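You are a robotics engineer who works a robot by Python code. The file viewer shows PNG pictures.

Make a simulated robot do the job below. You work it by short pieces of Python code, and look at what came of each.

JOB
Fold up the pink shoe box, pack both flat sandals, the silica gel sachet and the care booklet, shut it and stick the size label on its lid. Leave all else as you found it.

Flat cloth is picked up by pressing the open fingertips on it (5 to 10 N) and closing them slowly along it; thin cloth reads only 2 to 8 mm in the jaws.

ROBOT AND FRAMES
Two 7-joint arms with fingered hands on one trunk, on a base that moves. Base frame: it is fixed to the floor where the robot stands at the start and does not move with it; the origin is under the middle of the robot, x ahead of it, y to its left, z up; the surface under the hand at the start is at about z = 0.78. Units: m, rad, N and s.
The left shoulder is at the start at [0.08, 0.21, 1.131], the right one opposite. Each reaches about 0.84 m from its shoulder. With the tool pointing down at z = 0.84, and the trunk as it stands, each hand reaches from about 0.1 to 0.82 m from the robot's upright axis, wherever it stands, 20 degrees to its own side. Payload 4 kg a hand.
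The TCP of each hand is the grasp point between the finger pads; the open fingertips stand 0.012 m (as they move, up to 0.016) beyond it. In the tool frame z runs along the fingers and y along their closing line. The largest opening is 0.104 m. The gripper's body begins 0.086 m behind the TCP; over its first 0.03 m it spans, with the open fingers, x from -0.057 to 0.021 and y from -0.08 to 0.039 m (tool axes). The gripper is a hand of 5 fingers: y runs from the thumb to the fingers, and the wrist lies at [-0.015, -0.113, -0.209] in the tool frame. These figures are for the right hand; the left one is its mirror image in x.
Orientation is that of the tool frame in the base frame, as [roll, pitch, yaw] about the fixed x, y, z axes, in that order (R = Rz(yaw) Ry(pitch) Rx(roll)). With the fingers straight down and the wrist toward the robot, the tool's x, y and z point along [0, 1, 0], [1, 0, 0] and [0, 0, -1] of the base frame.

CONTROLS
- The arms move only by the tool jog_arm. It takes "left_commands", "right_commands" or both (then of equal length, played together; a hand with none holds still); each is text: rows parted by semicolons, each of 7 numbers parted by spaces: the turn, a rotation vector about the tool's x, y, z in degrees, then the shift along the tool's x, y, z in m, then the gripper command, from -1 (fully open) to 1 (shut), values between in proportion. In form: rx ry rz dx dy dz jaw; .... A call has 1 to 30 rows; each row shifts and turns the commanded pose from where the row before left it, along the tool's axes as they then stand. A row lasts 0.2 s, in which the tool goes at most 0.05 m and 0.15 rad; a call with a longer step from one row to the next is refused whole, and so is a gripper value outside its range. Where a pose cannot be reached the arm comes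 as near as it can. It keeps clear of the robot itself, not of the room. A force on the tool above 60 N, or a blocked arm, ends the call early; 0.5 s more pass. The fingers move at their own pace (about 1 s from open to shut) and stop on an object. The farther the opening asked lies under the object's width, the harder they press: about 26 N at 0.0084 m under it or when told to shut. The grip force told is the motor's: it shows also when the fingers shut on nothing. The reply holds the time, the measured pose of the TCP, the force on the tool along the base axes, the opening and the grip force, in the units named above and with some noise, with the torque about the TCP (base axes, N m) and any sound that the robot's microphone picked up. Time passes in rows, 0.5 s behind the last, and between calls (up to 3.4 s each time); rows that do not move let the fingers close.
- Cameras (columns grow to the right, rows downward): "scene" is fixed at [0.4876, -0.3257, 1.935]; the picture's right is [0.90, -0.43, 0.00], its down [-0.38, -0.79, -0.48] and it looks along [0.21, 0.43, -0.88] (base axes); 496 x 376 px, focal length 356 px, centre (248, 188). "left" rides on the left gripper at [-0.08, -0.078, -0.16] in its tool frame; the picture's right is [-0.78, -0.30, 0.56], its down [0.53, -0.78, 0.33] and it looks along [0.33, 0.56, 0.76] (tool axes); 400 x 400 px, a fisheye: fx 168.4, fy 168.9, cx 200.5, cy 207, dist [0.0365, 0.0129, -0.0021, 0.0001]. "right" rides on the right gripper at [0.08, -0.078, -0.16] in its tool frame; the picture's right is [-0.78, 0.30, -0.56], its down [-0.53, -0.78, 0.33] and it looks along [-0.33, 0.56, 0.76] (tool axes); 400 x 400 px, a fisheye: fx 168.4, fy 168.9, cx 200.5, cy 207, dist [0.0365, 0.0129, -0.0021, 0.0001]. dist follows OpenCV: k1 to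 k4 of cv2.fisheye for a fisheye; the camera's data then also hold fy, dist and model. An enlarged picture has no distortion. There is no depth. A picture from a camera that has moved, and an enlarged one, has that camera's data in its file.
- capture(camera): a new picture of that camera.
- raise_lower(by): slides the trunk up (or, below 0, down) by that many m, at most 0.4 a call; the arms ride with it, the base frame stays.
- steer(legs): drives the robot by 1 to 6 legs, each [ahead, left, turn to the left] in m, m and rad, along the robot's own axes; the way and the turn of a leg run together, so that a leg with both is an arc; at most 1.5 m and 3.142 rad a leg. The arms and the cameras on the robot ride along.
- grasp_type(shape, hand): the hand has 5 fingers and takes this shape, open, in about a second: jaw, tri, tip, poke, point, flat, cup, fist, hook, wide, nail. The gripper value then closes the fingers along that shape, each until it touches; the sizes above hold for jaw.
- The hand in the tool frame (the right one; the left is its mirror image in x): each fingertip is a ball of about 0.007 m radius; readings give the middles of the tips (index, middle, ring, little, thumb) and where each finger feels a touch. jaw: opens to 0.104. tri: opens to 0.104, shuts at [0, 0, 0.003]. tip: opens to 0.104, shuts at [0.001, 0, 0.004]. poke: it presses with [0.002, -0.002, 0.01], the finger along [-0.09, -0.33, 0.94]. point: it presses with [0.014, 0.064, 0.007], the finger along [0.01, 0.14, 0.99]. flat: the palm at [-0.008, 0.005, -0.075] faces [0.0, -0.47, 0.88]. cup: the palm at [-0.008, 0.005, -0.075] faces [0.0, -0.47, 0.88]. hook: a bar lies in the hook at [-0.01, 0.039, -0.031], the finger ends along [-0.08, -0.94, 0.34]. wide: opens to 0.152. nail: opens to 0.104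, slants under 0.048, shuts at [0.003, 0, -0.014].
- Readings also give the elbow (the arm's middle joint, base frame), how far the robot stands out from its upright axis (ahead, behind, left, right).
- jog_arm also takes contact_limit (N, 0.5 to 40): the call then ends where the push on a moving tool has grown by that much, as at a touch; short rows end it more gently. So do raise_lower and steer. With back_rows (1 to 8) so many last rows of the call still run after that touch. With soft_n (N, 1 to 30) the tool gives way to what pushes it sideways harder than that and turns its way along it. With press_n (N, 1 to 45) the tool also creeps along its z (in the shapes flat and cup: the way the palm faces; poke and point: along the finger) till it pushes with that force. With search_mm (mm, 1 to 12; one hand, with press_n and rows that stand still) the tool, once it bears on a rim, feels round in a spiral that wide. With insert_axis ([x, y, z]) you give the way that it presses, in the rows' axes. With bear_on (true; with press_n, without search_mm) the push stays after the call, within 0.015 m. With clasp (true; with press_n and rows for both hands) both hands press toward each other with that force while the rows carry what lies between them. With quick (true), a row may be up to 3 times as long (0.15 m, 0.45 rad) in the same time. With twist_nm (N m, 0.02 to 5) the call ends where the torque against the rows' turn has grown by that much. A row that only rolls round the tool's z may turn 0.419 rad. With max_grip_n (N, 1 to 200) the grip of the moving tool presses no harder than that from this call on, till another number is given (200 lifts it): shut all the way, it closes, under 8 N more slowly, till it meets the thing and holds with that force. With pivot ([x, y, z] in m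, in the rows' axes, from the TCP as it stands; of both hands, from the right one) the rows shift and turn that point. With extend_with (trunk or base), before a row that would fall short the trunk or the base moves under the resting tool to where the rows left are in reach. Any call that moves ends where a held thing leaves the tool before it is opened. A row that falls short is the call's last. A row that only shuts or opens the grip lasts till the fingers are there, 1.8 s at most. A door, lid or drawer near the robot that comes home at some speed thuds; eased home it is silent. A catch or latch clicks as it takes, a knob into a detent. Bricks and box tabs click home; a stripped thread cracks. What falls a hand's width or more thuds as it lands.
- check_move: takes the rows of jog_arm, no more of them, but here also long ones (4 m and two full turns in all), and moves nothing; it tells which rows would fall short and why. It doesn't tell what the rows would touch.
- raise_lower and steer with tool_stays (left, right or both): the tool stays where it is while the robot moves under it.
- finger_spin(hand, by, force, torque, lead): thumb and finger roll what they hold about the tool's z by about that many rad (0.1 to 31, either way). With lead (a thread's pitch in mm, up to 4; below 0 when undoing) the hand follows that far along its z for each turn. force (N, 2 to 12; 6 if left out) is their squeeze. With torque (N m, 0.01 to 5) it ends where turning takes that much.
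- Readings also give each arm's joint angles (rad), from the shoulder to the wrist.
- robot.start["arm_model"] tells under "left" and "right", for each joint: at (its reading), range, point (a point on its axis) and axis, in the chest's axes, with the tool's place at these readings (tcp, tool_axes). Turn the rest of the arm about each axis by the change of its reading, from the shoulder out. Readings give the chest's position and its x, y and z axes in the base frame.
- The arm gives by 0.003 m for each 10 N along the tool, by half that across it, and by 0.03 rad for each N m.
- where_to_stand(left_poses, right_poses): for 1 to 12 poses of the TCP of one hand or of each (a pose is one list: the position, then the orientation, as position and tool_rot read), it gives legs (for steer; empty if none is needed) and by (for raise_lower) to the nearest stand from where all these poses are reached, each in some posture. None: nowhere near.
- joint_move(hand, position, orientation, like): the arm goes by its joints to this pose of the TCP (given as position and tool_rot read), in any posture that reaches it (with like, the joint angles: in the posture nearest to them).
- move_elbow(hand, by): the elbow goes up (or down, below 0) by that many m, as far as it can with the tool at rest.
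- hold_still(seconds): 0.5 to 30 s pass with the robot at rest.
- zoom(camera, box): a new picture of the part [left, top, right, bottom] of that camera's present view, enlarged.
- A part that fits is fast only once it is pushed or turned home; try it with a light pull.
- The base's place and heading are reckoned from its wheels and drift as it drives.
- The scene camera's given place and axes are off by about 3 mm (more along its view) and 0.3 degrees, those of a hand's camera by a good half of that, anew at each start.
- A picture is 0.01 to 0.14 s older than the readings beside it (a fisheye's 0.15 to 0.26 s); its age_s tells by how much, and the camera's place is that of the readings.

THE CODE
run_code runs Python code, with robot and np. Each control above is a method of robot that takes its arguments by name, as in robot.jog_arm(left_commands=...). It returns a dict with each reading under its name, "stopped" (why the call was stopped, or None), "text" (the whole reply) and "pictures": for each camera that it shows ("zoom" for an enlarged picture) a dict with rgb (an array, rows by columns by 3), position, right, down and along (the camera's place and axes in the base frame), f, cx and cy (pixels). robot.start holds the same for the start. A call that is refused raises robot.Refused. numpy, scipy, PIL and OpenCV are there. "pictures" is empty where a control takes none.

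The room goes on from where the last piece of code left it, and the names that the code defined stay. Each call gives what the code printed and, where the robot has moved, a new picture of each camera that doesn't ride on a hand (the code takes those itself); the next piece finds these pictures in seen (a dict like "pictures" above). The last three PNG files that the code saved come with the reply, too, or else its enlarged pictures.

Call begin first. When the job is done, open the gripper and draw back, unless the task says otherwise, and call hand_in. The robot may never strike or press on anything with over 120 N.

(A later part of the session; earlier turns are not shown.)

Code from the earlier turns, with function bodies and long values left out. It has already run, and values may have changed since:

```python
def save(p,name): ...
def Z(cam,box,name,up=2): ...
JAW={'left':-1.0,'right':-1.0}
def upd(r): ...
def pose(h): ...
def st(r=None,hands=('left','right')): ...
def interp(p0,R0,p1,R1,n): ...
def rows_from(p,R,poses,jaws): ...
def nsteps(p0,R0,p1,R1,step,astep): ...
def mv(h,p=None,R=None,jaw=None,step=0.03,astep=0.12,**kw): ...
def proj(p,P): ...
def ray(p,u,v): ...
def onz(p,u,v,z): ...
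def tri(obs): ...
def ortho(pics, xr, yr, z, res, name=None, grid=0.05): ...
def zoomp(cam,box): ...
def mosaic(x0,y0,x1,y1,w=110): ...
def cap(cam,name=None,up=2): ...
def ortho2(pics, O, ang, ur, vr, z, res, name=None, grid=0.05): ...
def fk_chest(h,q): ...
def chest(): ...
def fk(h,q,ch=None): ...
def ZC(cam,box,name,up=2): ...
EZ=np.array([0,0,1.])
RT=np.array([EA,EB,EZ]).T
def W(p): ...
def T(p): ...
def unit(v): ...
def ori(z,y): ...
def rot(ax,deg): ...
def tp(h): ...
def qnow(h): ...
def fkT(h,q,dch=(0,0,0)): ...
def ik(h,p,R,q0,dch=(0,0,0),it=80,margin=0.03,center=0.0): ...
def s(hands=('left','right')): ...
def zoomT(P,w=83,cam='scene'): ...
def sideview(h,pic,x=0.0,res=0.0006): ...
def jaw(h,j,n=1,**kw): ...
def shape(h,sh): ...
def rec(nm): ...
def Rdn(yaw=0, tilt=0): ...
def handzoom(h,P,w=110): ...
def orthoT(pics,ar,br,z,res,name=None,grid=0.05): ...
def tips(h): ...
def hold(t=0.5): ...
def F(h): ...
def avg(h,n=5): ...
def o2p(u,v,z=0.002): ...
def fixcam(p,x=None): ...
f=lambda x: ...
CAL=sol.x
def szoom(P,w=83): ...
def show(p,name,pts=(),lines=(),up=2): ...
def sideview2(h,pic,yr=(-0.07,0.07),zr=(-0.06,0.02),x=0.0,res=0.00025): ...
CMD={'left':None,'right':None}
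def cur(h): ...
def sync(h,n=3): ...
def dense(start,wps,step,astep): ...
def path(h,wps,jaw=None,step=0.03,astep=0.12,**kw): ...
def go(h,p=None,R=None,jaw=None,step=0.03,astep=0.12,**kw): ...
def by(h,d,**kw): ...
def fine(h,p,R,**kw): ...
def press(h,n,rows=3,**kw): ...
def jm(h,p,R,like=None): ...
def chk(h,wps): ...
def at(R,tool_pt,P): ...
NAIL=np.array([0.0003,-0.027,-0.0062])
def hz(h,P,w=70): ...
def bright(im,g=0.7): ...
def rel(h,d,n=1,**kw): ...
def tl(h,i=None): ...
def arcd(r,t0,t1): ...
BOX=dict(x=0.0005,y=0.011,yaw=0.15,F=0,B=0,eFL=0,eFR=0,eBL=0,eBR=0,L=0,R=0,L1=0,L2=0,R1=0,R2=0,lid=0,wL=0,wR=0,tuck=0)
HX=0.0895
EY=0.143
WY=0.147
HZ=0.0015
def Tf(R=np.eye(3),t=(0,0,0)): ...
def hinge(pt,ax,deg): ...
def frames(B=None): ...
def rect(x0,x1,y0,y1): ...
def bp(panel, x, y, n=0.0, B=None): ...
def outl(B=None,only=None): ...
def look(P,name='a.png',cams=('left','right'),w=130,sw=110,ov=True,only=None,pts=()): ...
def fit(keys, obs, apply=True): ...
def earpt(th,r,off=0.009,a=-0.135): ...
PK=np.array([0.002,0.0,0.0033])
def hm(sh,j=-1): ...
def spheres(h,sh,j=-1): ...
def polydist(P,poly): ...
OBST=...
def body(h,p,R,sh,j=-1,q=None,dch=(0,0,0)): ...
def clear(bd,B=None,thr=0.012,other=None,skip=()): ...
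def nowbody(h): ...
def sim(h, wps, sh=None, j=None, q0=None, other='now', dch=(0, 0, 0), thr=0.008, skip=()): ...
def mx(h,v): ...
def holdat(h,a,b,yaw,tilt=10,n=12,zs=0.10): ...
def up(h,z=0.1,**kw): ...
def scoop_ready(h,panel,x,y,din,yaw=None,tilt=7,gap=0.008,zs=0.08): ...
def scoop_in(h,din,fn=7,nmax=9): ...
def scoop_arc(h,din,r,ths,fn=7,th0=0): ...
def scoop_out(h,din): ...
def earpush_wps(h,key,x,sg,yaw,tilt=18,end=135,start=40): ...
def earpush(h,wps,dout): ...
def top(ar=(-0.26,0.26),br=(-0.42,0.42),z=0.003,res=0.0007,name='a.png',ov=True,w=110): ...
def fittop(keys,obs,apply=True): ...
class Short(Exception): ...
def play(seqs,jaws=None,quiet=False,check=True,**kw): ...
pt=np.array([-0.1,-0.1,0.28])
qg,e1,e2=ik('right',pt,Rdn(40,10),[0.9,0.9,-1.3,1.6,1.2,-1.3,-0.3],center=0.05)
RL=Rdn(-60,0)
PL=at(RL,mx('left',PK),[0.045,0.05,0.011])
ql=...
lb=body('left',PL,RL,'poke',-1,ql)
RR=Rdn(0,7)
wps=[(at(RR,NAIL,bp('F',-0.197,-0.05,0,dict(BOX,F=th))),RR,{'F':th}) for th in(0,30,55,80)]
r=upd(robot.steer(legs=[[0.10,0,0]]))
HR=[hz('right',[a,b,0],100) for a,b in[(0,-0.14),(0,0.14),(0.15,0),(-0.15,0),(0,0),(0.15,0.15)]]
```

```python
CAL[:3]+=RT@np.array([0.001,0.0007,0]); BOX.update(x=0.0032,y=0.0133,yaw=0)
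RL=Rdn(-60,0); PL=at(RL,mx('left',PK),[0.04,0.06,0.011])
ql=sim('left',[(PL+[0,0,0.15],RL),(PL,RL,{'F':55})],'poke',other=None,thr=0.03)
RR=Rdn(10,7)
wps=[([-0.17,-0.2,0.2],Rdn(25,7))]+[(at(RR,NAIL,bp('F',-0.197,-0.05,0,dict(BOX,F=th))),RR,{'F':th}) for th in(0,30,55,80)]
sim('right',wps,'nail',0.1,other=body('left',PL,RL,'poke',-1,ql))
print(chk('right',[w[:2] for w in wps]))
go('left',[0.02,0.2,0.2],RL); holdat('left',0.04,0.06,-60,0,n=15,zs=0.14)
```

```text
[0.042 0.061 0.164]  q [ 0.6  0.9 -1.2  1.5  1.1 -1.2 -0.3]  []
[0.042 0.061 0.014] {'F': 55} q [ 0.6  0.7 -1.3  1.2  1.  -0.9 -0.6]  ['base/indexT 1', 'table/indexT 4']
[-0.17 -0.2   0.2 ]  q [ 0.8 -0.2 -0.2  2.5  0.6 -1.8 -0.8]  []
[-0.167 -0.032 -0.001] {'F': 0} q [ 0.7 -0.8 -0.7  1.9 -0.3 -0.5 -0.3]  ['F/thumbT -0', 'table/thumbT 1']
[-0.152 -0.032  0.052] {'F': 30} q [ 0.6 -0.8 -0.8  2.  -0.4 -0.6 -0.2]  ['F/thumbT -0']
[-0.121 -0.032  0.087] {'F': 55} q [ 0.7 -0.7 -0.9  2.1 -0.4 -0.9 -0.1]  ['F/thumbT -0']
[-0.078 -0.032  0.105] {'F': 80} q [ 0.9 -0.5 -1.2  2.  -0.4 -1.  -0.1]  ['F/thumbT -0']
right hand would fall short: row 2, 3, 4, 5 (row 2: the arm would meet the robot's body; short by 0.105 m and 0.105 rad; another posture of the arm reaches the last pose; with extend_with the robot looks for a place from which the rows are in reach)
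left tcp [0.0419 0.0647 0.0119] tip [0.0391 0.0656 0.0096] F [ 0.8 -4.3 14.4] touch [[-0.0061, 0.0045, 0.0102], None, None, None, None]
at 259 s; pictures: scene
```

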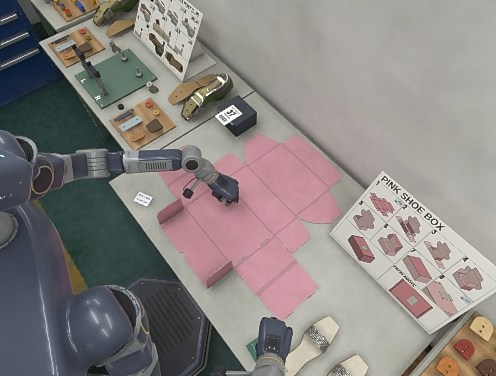

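```python
s(['right'])
for y in(-0.05,-0.09):
  for yaw in(0,15,30,45):
    for tilt in(7,):
        RR=Rdn(yaw,tilt); w=[([-0.15,-0.15,0.18],RR)]+[(at(RR,NAIL,bp('F',-0.197,y,0,dict(BOX,F=th))),RR) for th in(0,30,55,80)]
        print(y,yaw,chk('right',w)[:150])
```

```text
t 258.8 stopped: None {}
  right p [-0.1506 -0.362   0.1988] z [ 0.13  0.11 -0.98] y [0.75 0.63 0.17] F [-0.5  0.1 -0.8] gap 0.0 gf 0.0 q [ 1.87  0.51 -0.94  1.91  1.34 -1.85 -1.01] {}
-0.05 0 right hand would fall short: row 1, 2, 3, 4, 5 (row 1: the arm would meet the robot's body; short by 0.042 m and 0.157 rad; another posture of the arm
-0.05 15 right hand would fall short: row 2, 3, 4 (row 2: the arm would meet the robot's body; short by 0.141 m and 0.0 rad; another posture of the arm reaches
-0.05 30 right hand would fall short: row 3 (row 3: the arm would meet the robot's body; short by 0.011 m and 0.0 rad; another posture of the arm reaches the l
-0.05 45 every row is in reach
-0.09 0 right hand would fall short: row 1, 2, 3, 4 (row 1: the arm would meet the robot's body; short by 0.042 m and 0.157 rad; another posture of the arm re
-0.09 15 right hand would fall short: row 3 (row 3: the arm would meet the robot's body; short by 0.009 m and 0.0 rad; another posture of the arm reaches the l
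-0.09 30 every row is in reach
-0.09 45 every row is in reach
at 259 s; pictures: scene
```

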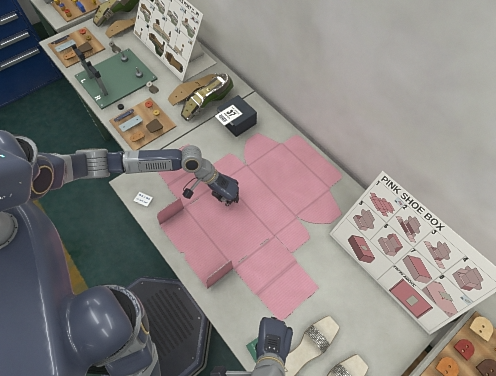

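```python
def earpin(th,x=-0.170,r=0.066): return bp('eFR',x,-EY-r,0,dict(BOX,F=th,eFR=92))
RR=Rdn(88,0)
wps=[(earpin(0)+[0,0,0.1],RR,{'F':0})]+[(earpin(th)+[0,0,0.003],RR,{'F':th}) for th in(0,30,60,90)]
sim('right',wps[:2],'tip',0.3); sim('right',wps[1:],'tip',0.95)
print(chk('right',[w[:2] for w in wps]))
```

```text
[-0.167 -0.127  0.167] {'F': 0} q [ 1.4  0.6 -1.5  2.1  1.3 -1.7 -0.9]  []
[-0.167 -0.127  0.07 ] {'F': 0} q [ 1.5  0.8 -2.   1.9  1.2 -1.2 -1.1]  ['eFR/middleM 6']
[-0.167 -0.127  0.07 ] {'F': 0} q [ 1.6  0.6 -1.9  1.9  1.1 -1.4 -1.1]  ['eFR/indexT -3']
[-0.123 -0.127  0.102] {'F': 30} q [ 1.3  0.7 -1.6  1.9  1.2 -1.4 -1. ]  ['eFR/indexT -3']
[-0.069 -0.127  0.107] {'F': 60} q [ 1.1  0.8 -1.4  1.7  1.3 -1.4 -1.1]  ['eFR/indexT -3']
[-0.02  -0.127  0.085] {'F': 90} q [ 0.9  0.8 -1.4  1.4  1.4 -1.3 -1.1]  ['eFR/indexT -3']
every row is in reach
at 259 s; pictures: scene
```

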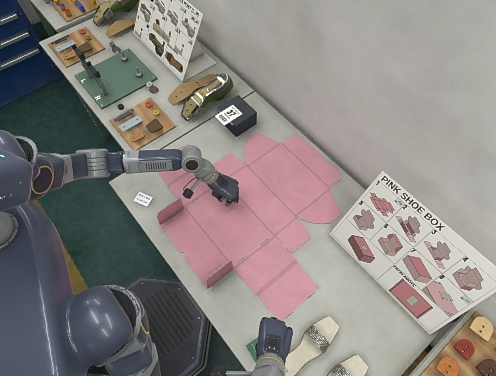

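```python
shape('right','tip'); go('right',wps[0][0],RR,jaw=0.3); fine('right',wps[1][0],RR,step=0.015)
r=jaw('right',1,max_grip_n=12); hold(0.5); s(['right'])
for a,b in[(0,15),(15,35),(35,60),(60,80),(80,88)]:
    r=play({'right':[(earpin(t)+[0,0,0.003],RR) for t in np.linspace(a,b,6)[1:]]}); print(b,F('right').round(1),F('left').round(1),r['right_finger_gap'],r['right_grasp_force'])
    if r['stopped']: break
BOX['F']=88; look([-0.06,0,0.05],cams=('scene','right'),w=170,sw=140);
```

```text
t 270.4 stopped: None {}
  right p [-0.1669 -0.1267  0.0681] z [ 0. -0. -1.] y [ 0.03  1.   -0.  ] F [2.8 0.6 0.7] gap 0.0001 gf 12.4 q [ 1.66  0.59 -1.93  1.94  1.13 -1.4  -1.14] {'right_touch': [[0.0012, 0.0029, 0.0035], None, None, None, [0.0004, 0.0001, 0.0034]]}
15 [-3.2 -0.6 -1.5] [ 0.2 -2.2 16.5] 0.0001 12.2
35 [-4.  -1.7 -2.8] [ 2.4 -1.8 14.1] 0.0001 12.0
  !! right off by [-0.003   0.0036  0.0031] 0.004 F [-4.6 -1.   4.4]
60 [-4.6 -1.   4.4] [ 4.  -2.5 13.9] 0.0001 11.7
  !! right off by [0.0024 0.0042 0.0068] 0.009 F [ 0.6  1.6 14.8]
80 [ 0.6  1.6 14.8] [ 2.3 -2.  14.9] 0.0001 11.7
  !! right off by [0.0013 0.0043 0.0065] 0.01 F [ 3.7  1.4 14.8]
88 [ 3.7  1.4 14.8] [ 0.5 -2.4 14.4] 0.0001 11.7
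at 278 s; pictures: scene, a.png
```

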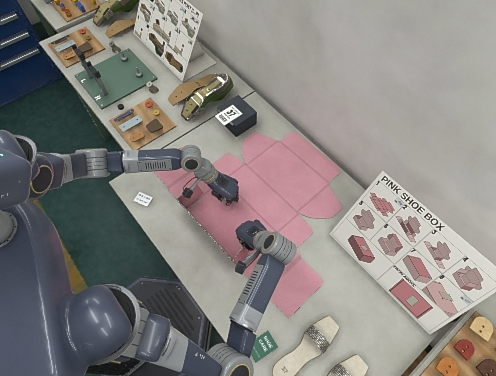

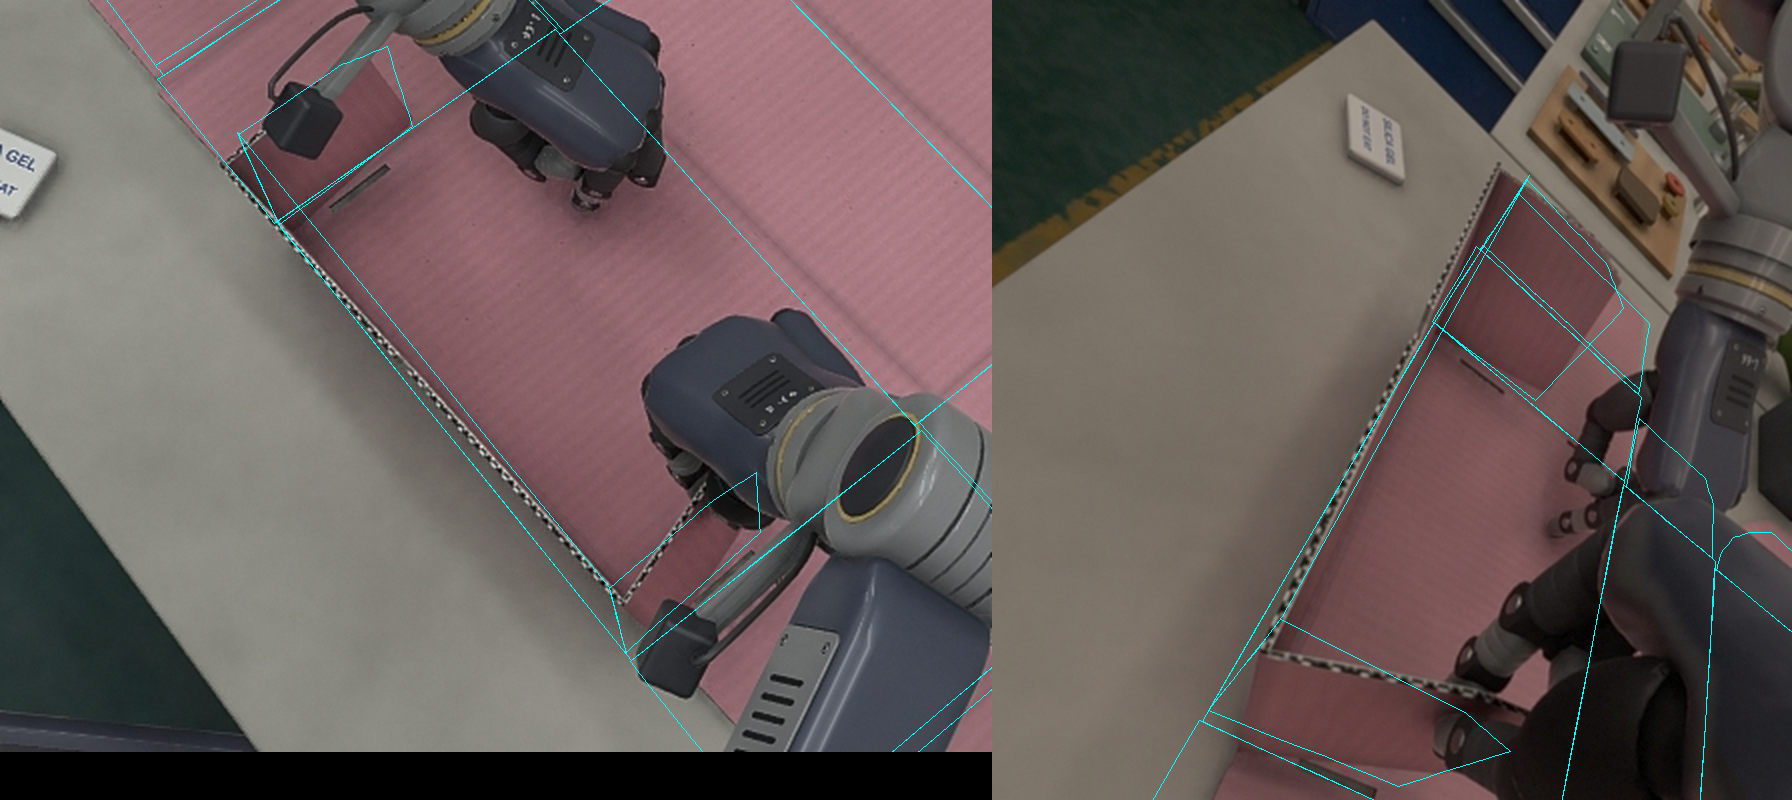

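```python
fit(['x','y','yaw','F'],[('scene','base',-0.066,0.14,332,211),('scene','base',-0.029,0.14,388,168),('scene','base',-0.029,-0.14,753,553),('scene','F',-0.197,0.143,224,164),('scene','F',-0.197,-0.143,622,601),('right','F',-0.197,0.143,1498,165),('right','F',-0.197,-0.143,1265,648)])
s(); 
M=frames()['F']; t=tips('right'); print([(np.linalg.inv(M)@np.r_[t[i],1])[:3] for i in(0,4)])
look([-0.03,-0.1,0.05],cams=('left','right'),w=130);
```

```text
{'x': np.float64(0.0124), 'y': np.float64(0.0106), 'yaw': np.float64(3.034), 'F': np.float64(79.0445)} resid [ 0.  1.  1.  0.  2.  2. -2.  1. -0.  2.  3. -2.  2. -2.]
t 277.7 stopped: None {}
  left p [0.0437 0.0671 0.0151] z [ 0.01 -0.01 -1.  ] y [ 0.5  -0.86  0.02] F [ 0.5 -2.4 14.4] gap 0.0 gf 0.0 q [ 0.61  0.68 -1.31  1.24  1.03 -0.9  -0.64] {'left_touch': [[-0.0049, 0.004, 0.0105], None, None, None, None]}
  right p [-0.0219 -0.1231  0.0938] z [ 0.    0.01 -1.  ] y [0.04 1.   0.01] F [ 3.7  1.4 14.8] gap 0.0001 gf 11.7 q [ 0.9   0.77 -1.3   1.47  1.33 -1.4  -1.14] {'right_touch': [[0.0049, 0.0025, 0.0036], None, None, None, [0.0035, -0.0006, 0.003]]}
[array([-0.1682, -0.1258,  0.0603]), array([-0.1685, -0.1361,  0.0636])]
at 278 s; pictures: a.png
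```

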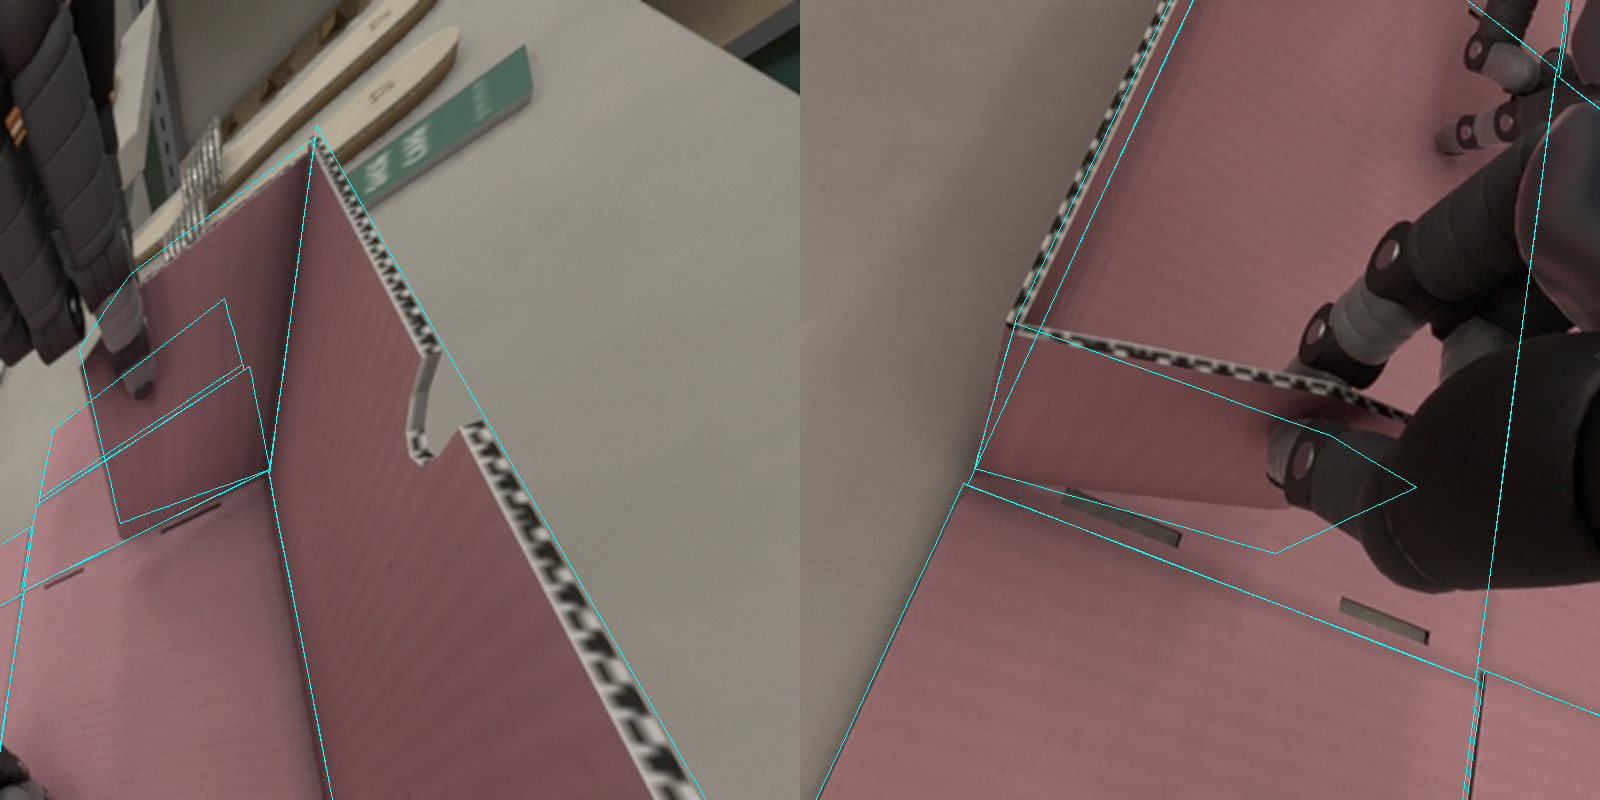

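```python
def hingeax(key):
    M=frames()['base']; d={'F':((-HX,0),(0,1,0)),'B':((HX,0),(0,-1,0)),'L':((0,WY),(1,0,0)),'R':((0,-WY),(-1,0,0))}[key]
    return (M@np.array([*d[0],HZ,1]))[:3], M[:3,:3]@np.array(d[1],float)
def swing(h,key,dth,n=4,fr=0.0,turn=False,pt=(0,0,0.003)):
    o,ax=hingeax(key)
    for k in range(n):
        p,R=tp(h); c=p+R@np.array(pt); v=c-o; v-=ax*(v@ax); rad=unit(v); tan=np.cross(ax,rad)
        f=F(h); corr=rad*np.clip((f@rad-fr)*0.00025,-0.002,0.002)+ax*np.clip((f@ax)*0.00015,-0.001,0.001)
        Q=rot(ax,dth/n); c1=c+(Q@v-v)+corr; R1=Q@R if turn else R
        rows=rows_from(p,R,interp(p,R,c1-R1@np.array(pt),R1,3),[JAW[h]]*3)
        r=upd(robot.jog_arm(**{h+'_commands':';'.join(rows)})); CMD[h]=None
        f=F(h); print('ang %.0f r %.3f Frad %.1f M %.2f Fax %.1f'%(np.degrees(np.arctan2(v[2],v@np.cross(EZ,ax)))+dth/n,np.linalg.norm(v),f@rad,-(f@tan)*np.linalg.norm(v),f@ax),r['stopped'] or '')
        if r['stopped']: break
swing('right','F',7,4,fr=6)
BOX['F']=88
RLp=Rdn(-15,0); PLp=bp('F',-0.178,0.07)
sim('left',[([0.04,0.067,0.17],Rdn(-60,0)),(PLp+[0,0,0.08],RLp),(PLp,RLp)],'jaw',0.2)
print(chk('left',[([0.04,0.067,0.17],Rdn(-60,0)),(PLp+[0,0,0.08],RLp),(PLp,RLp)]))
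RLp=Rdn(0,0); print(chk('left',[([0.04,0.067,0.17],Rdn(-60,0)),(PLp+[0,0,0.08],RLp),(PLp,RLp)]))
look([-0.03,-0.1,0.05],cams=('left','right'),w=130);
```

```text
ang 120 r 0.101 Frad 12.5 M 0.30 Fax 1.1 
ang 122 r 0.104 Frad 9.3 M 0.24 Fax 1.8 
ang 125 r 0.103 Frad 7.8 M 0.25 Fax 1.4 
ang 127 r 0.104 Frad 9.1 M 0.29 Fax 0.6 
[0.04  0.067 0.17 ]  q [ 0.6  0.9 -1.2  1.5  1.1 -1.2 -0.3]  []
[-0.084  0.076  0.17 ]  q [ 0.8  0.6 -1.6  2.2  0.2 -1.6  0.7]  []
[-0.084  0.076  0.09 ]  q [ 1.1  0.5 -1.9  2.   0.1 -1.3  0.8]  []
every row is in reach
every row is in reach
at 282 s; pictures: scene, a.png
```

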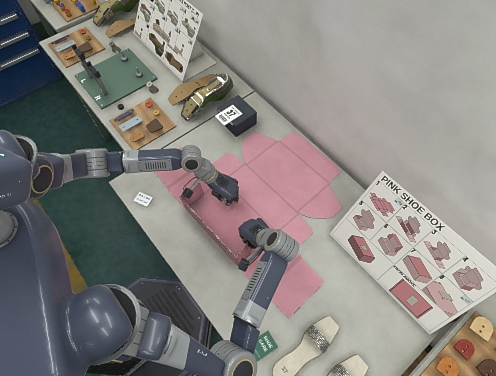

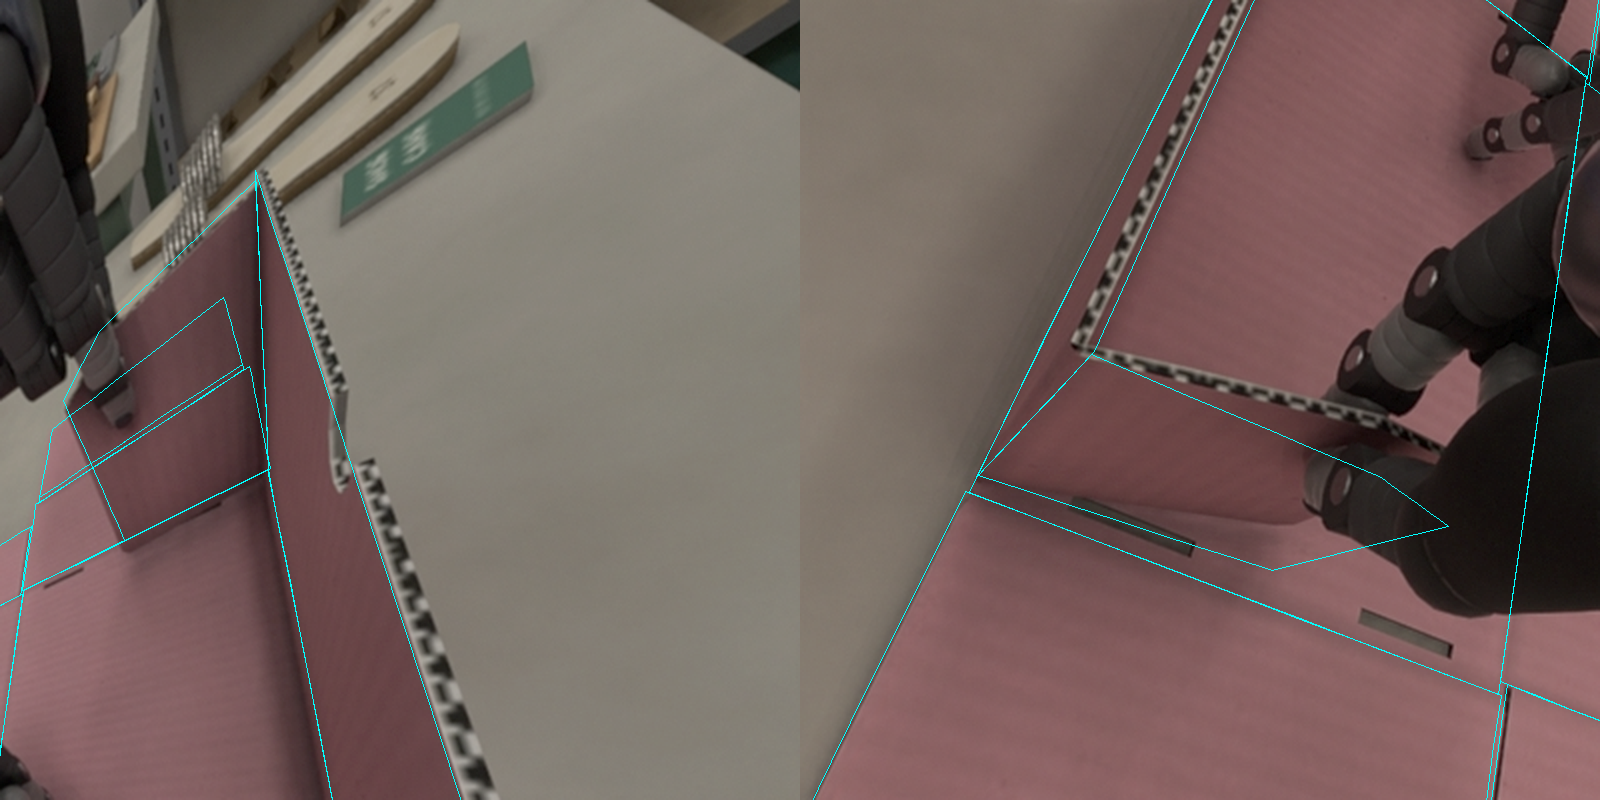

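```python
swing('right','F',4,2,fr=8); swing('right','F',3,2,fr=8)
BOX['F']=92
look([-0.03,-0.1,0.05],cams=('left','right'),w=130);
```

```text
ang 129 r 0.105 Frad 6.7 M 0.22 Fax 0.3 
ang 130 r 0.105 Frad 8.3 M 0.31 Fax 0.7 
ang 133 r 0.104 Frad 9.2 M 0.70 Fax 0.2 
ang 133 r 0.105 Frad 9.3 M 1.21 Fax -0.3
at 285 s; pictures: scene, a.png
```

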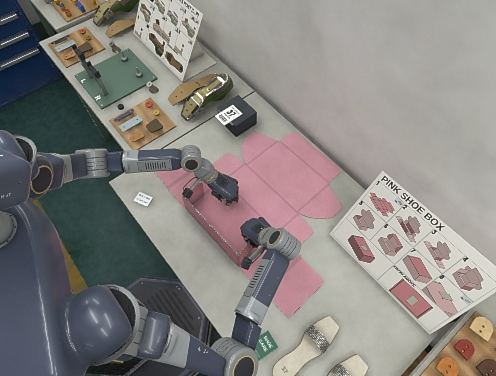

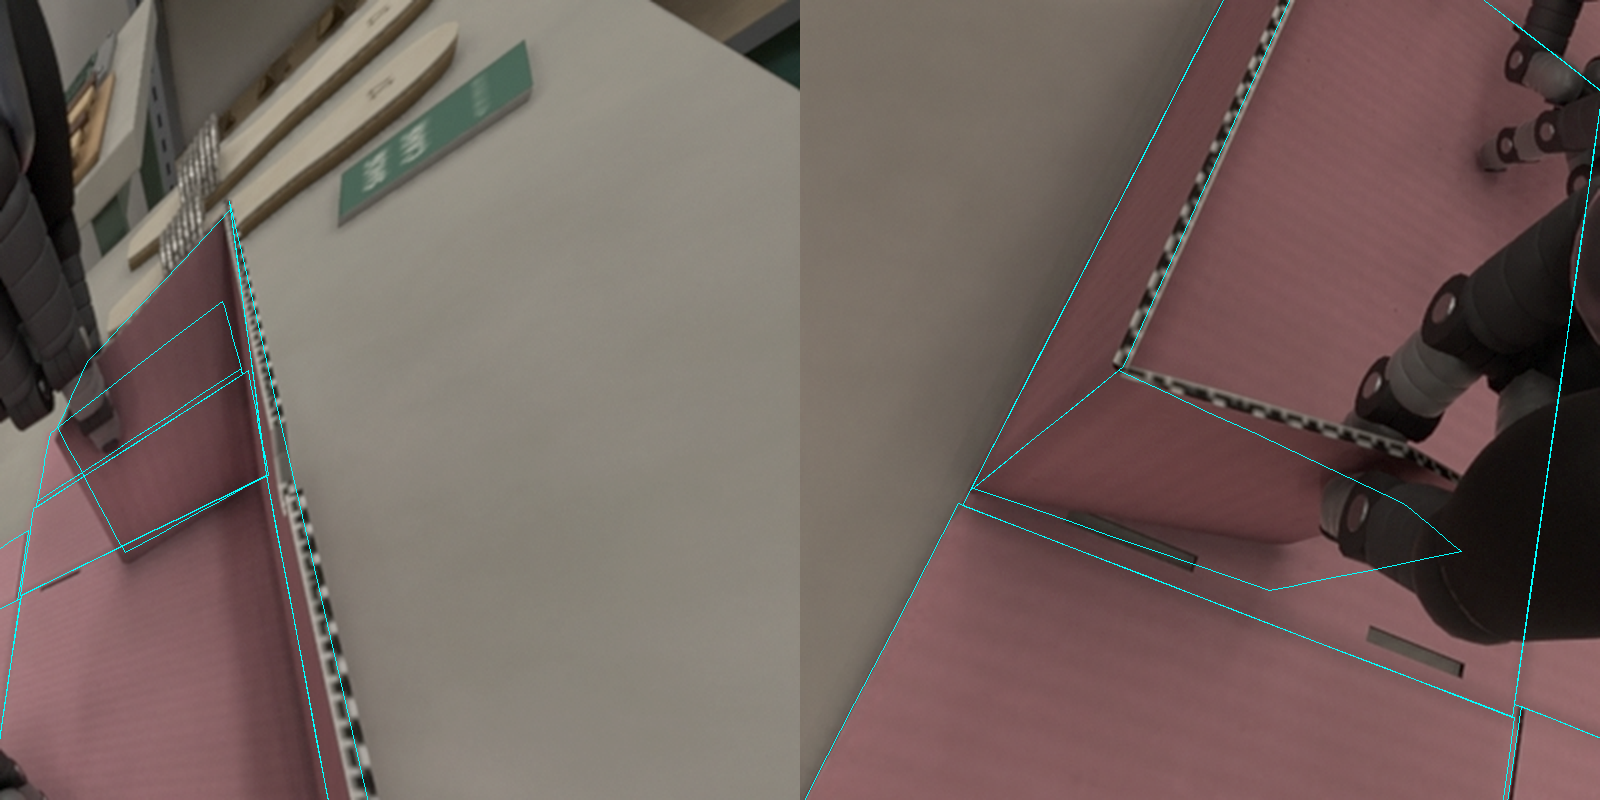

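```python
swing('right','F',-3,2,fr=8); BOX['F']=90
up('left',0.16); shape('left','jaw'); RLp=Rdn(BOX['yaw'],0); PLp=bp('F',-0.176,0.055)
go('left',PLp+[0,0,0.08],RLp,jaw=0.2); fine('left',PLp,RLp,step=0.015)
look(PLp,cams=('left','scene'),w=130,sw=110);  s()
```

```text
ang 131 r 0.106 Frad 7.0 M 1.03 Fax -0.8 
ang 130 r 0.106 Frad 6.4 M 0.49 Fax -0.7 
  !! left off by [-0.0019  0.0036 -0.0104] 0.015 F [0.6 0.3 0.4]
t 295.9 stopped: None {}
  left p [-0.0793  0.0597  0.0861] z [ 0.  0. -1.] y [1.   0.05 0.  ] F [-0.2  0.5 -0.3] gap 0.0408 gf 0.1 q [ 0.81  0.39 -1.75  1.94 -0.18 -1.53  1.05] {}
  right p [-0.0016 -0.122   0.0828] z [ 0.    0.01 -1.  ] y [0.04 1.   0.01] F [ 1.5 -0.5  8.5] gap 0.0001 gf 12.3 q [ 0.83  0.8  -1.28  1.37  1.35 -1.36 -1.18] {'right_touch': [[0.0055, 0.0019, 0.0039], None, None, None, [0.0044, -0.0009, 0.0032]]}
at 296 s; pictures: scene, a.png
```

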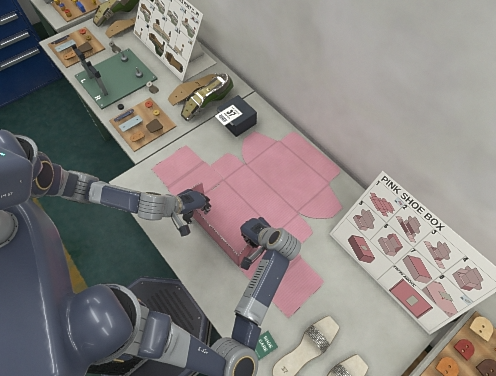

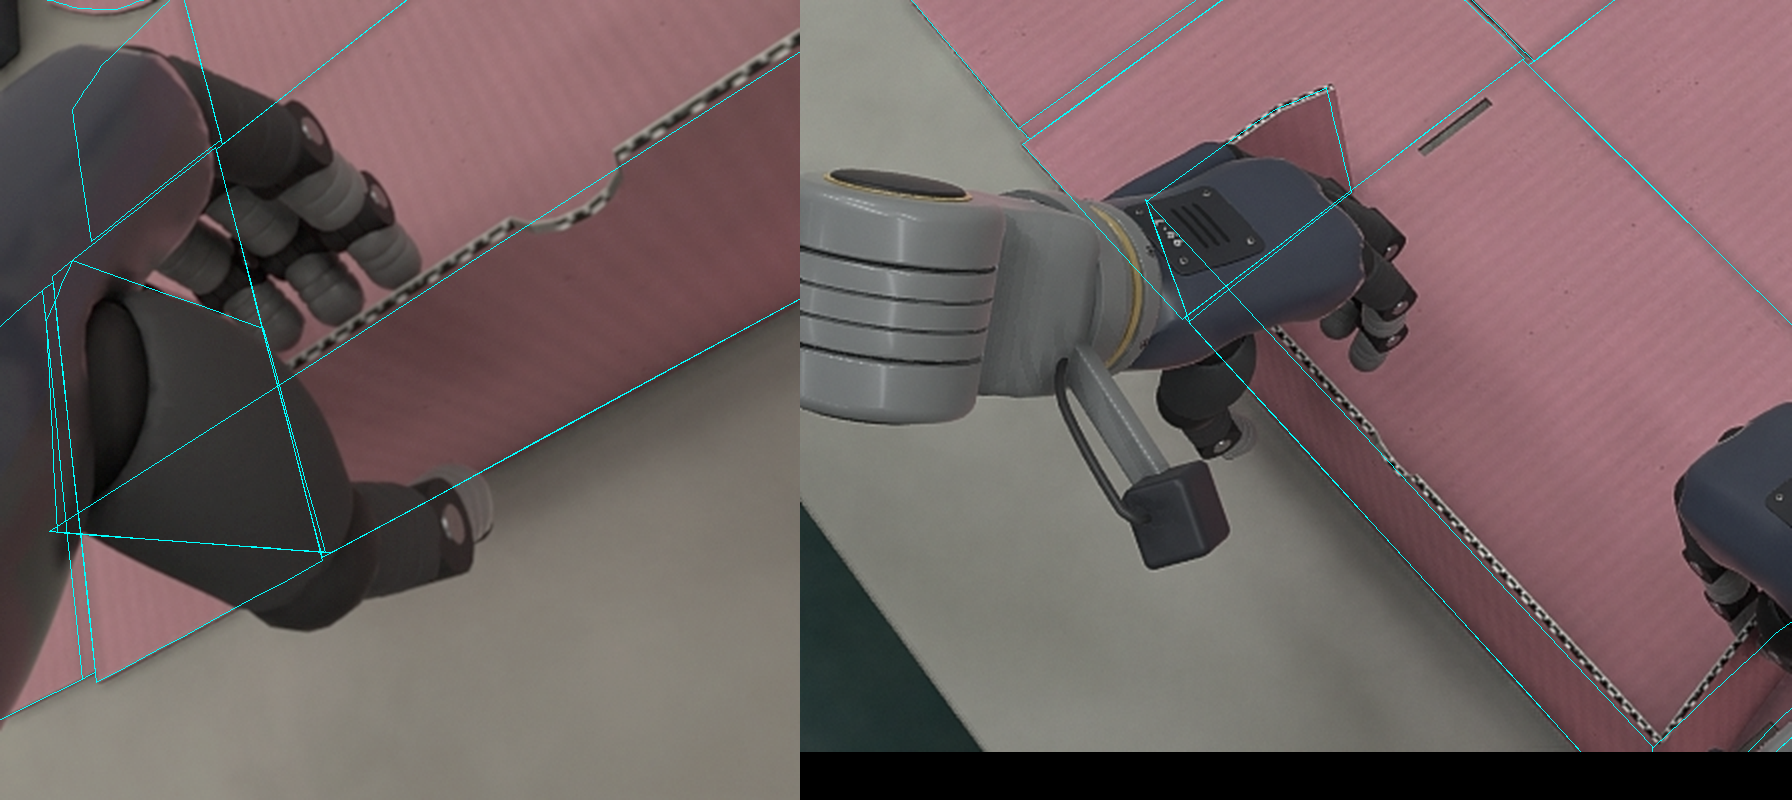

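```python
jaw('left',1,max_grip_n=25); hold(0.5); s(['left'])
press('left',10,rows=5,bear_on=True); 
jaw('right',0.4); hold(0.5); s()
up('right',0.06); shape('right','poke')
def earpath(h,key,x,sg,angs,R,side,r=0.064,first=0.02):
    # side=+1 finger on the inner face, -1 on the outer face
    return [(at(R,mx(h,PK),bp(key,x,sg*(EY+r),side*(first if i==0 else 0.0087),dict(BOX,**{key:a}))),R,{key:a}) for i,a in enumerate(angs)]
RP=Rdn(50,15)
wps=earpath('right','eFR',-0.171,-1,[97,90,70,50,30,10,-10,-25,-42],RP,1)
sim('right',wps,'poke'); print(chk('right',[w[:2] for w in wps]))
```

```text
t 298.5 stopped: None {}
  left p [-0.0797  0.0609  0.0867] z [ 0.  0. -1.] y [1.   0.05 0.  ] F [-0.4  1.8 -0.6] gap 0.0 gf 25.4 q [ 0.81  0.39 -1.75  1.94 -0.18 -1.53  1.04] {'left_touch': [[-0.0081, 0.0038, 0.004], [0.0096, 0.002, 0.0025], [0.0278, 0.0015, -0.0013], [0.0425, 0.003, -0.0118], [-0.0012, 0.0007, 0.0018]]}
t 303.2 stopped: None {}
  left p [-0.0801  0.0604  0.0862] z [ 0.01  0.   -1.  ] y [1.   0.05 0.01] F [-1.5  3.3 10.3] gap 0.0 gf 25.3 q [ 0.82  0.39 -1.76  1.94 -0.18 -1.52  1.05] {'left_touch': [[-0.0066, 0.0021, 0.0044], [0.0101, 0.0022, 0.0035], [0.0268, 0.0008, -0.0011], [0.0426, 0.0014, -0.0123], [-0.0009, -0.0009, 0.0026]]}
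  right p [-0.0003 -0.1216  0.0844] z [ 0.    0.01 -1.  ] y [0.04 1.   0.01] F [ 0.5 -1.3  0.4] gap 0.0301 gf 0.0 q [ 0.83  0.8  -1.28  1.37  1.35 -1.36 -1.18] {}
  !! right off by [-0.0025 -0.0004 -0.0066] 0.009 F [-0.5 -0.3  0.1]
[-0.009 -0.108  0.086] {'eFR': 97} q [ 1.3  0.3 -1.4  1.7  0.9 -1.1 -0.8]  ['eFR/thumbM -0']
[-0.005 -0.127  0.086] {'eFR': 90} q [ 1.3  0.3 -1.3  1.7  1.  -1.1 -0.9]  ['eFR/thumbM -2']
[-0.005 -0.149  0.086] {'eFR': 70} q [ 1.3  0.3 -1.2  1.7  1.  -1.2 -1. ]  ['eFR/indexT 1']
[-0.012 -0.17   0.086] {'eFR': 50} q [ 1.3  0.2 -1.1  1.7  1.  -1.3 -1.1]  ['eFR/indexT 1']
[-0.026 -0.188  0.086] {'eFR': 30} q [ 1.3  0.2 -1.   1.7  1.  -1.4 -1.1]  ['eFR/indexT 1']
[-0.046 -0.199  0.086] {'eFR': 10} q [ 1.3  0.1 -0.9  1.7  0.9 -1.5 -1.2]  ['eFR/indexT 1']
[-0.068 -0.203  0.086] {'eFR': -10} q [ 1.3  0.  -0.7  1.8  0.9 -1.6 -1.3]  ['eFR/indexT 1']
[-0.084 -0.201  0.086] {'eFR': -25} q [ 1.2 -0.1 -0.6  1.8  0.9 -1.6 -1.3]  ['eFR/indexT 0']
[-0.102 -0.194  0.086] {'eFR': -42} q [ 1.1 -0.1 -0.5  1.9  0.8 -1.7 -1.4]  ['eFR/indexM -1']
every row is in reach
at 306 s; pictures: scene
```

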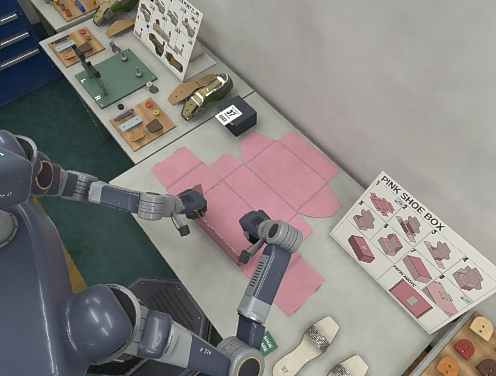

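```python
RP=Rdn(50,5)
wps=earpath('right','eFR',-0.173,-1,[97,90,70,50,30,10,-10,-25,-42],RP,1)
go('right',wps[0][0]+[0,0,0.05],RP); fine('right',wps[0][0],RP,step=0.015)
path('right',[w[:2] for w in wps[1:6]],step=0.012); hold(0.5); print(10,F('right').round(1),F('left').round(1))
for w in wps[6:]:
    go('right',w[0],RP,step=0.006); hold(0.5); print(w[2],F('right').round(1),F('left').round(1))
    if np.linalg.norm(F('right'))>4: break
BOX.update(w[2]); look(bp('F',-0.15,-0.15),cams=('right','scene'),w=130,sw=110);
```

```text
10 [ 0.  -0.2 -0.3] [-3.5  2.4  9.7]
{'eFR': -10} [-0.1  0.2  0.6] [-2.9  0.8 10.1]
{'eFR': -25} [ 1.1  0.3 -0.8] [-3.5  2.4 10. ]
{'eFR': -42} [ 0.2 -0.7 -0.2] [-4.2  2.3  9.8]
at 319 s; pictures: scene, a.png
```

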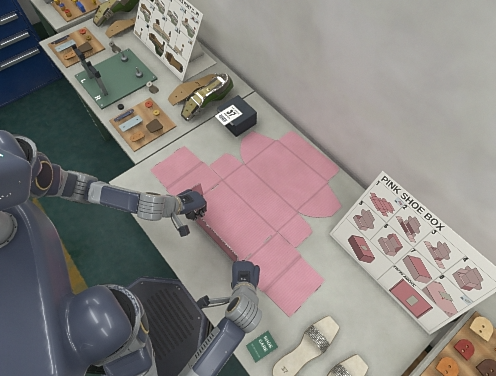

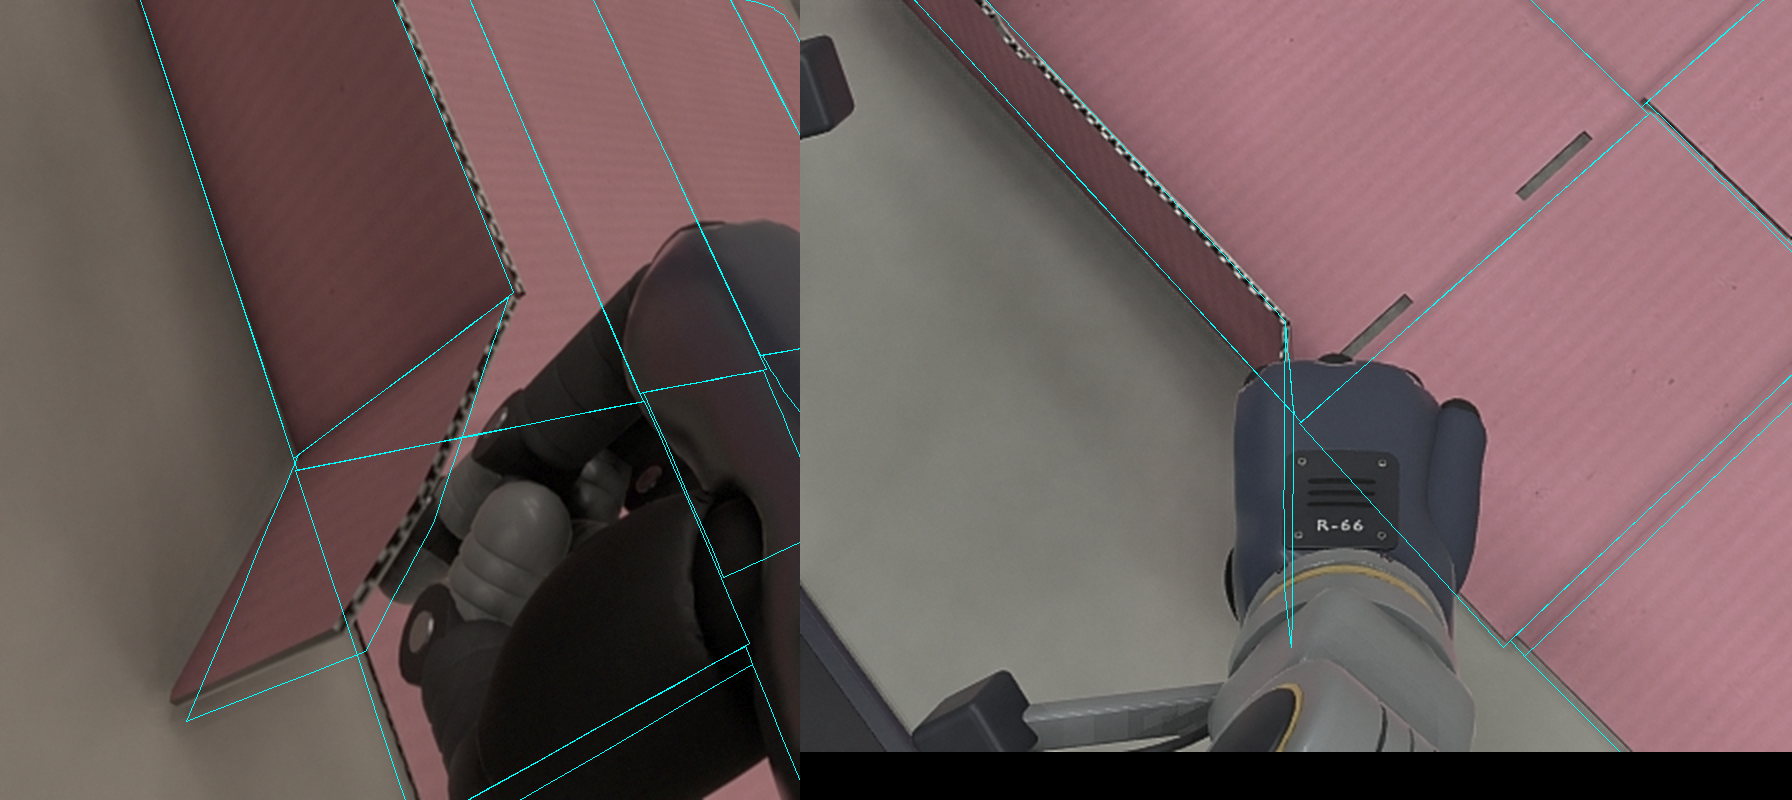

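```python
w=earpath('right','eFR',-0.173,-1,[-42,-25,-5,15],RP,1)
path('right',[x[:2] for x in w[1:]]+[(w[-1][0]+[0,0,0.06],RP)],step=0.012)
BOX['eFR']=0; look(bp('F',-0.15,-0.17),cams=('right','left'),w=130,sw=110);
```

```text
at 321 s; pictures: scene, a.png
```

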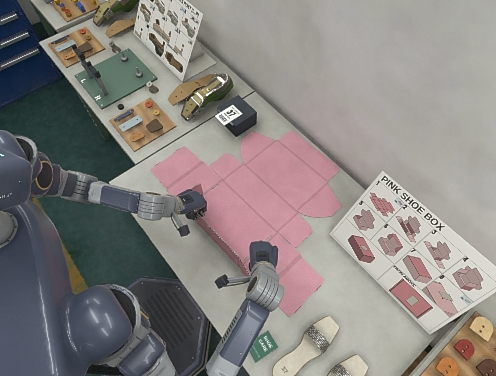

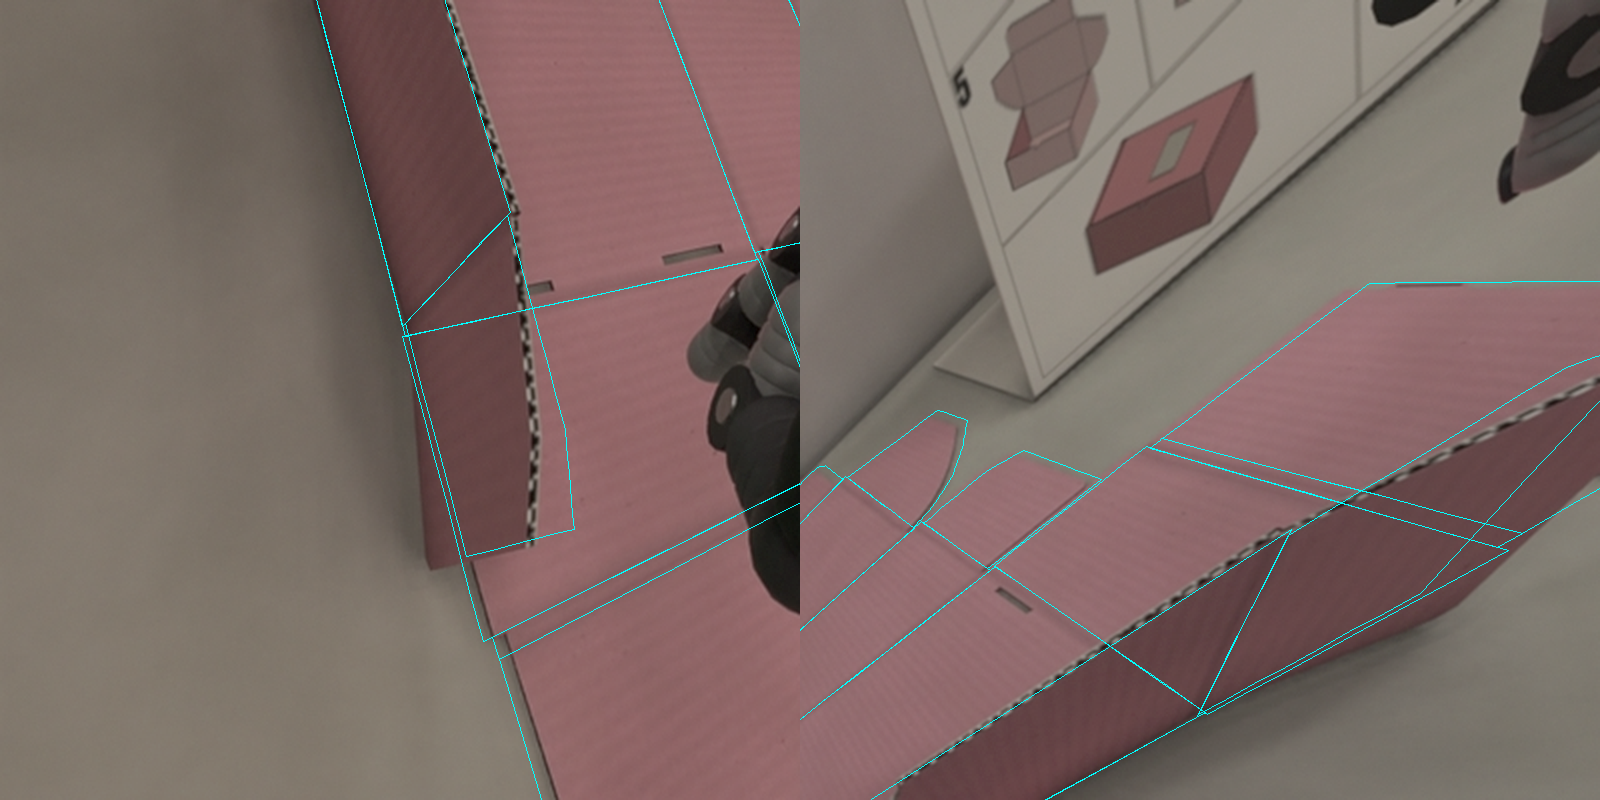

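```python
BOX['eFR']=-10; BOX['F']=90.5
Mb=frames()['base'][:3,:3]; ex,ey=Mb[:,0],Mb[:,1]
RRp=rot(ex,28)@Rdn(BOX['yaw'],0); print(RRp[:,2])
PRp=bp('F',-0.178,-0.085)
w=[(PRp-RRp[:,2]*0.08+[0,-0.03,0.03],RRp),(PRp-RRp[:,2]*0.05,RRp),(PRp,RRp)]
sim('right',w,'jaw',0.2); print(chk('right',w))
```

```text
[-0.0248  0.4688 -0.8829]
[-0.07  -0.146  0.191]  q [ 1.6  0.6 -1.6  2.2  0.9 -1.3  0.5]  []
[-0.07  -0.102  0.134]  q [ 1.6  0.7 -2.   2.1  0.6 -0.9  0.7]  []
[-0.072 -0.079  0.09 ]  q [ 1.5  0.7 -2.1  2.   0.5 -0.8  0.9]  ['OTHER cam/cam 24']
every row is in reach
at 321 s; pictures: scene
```

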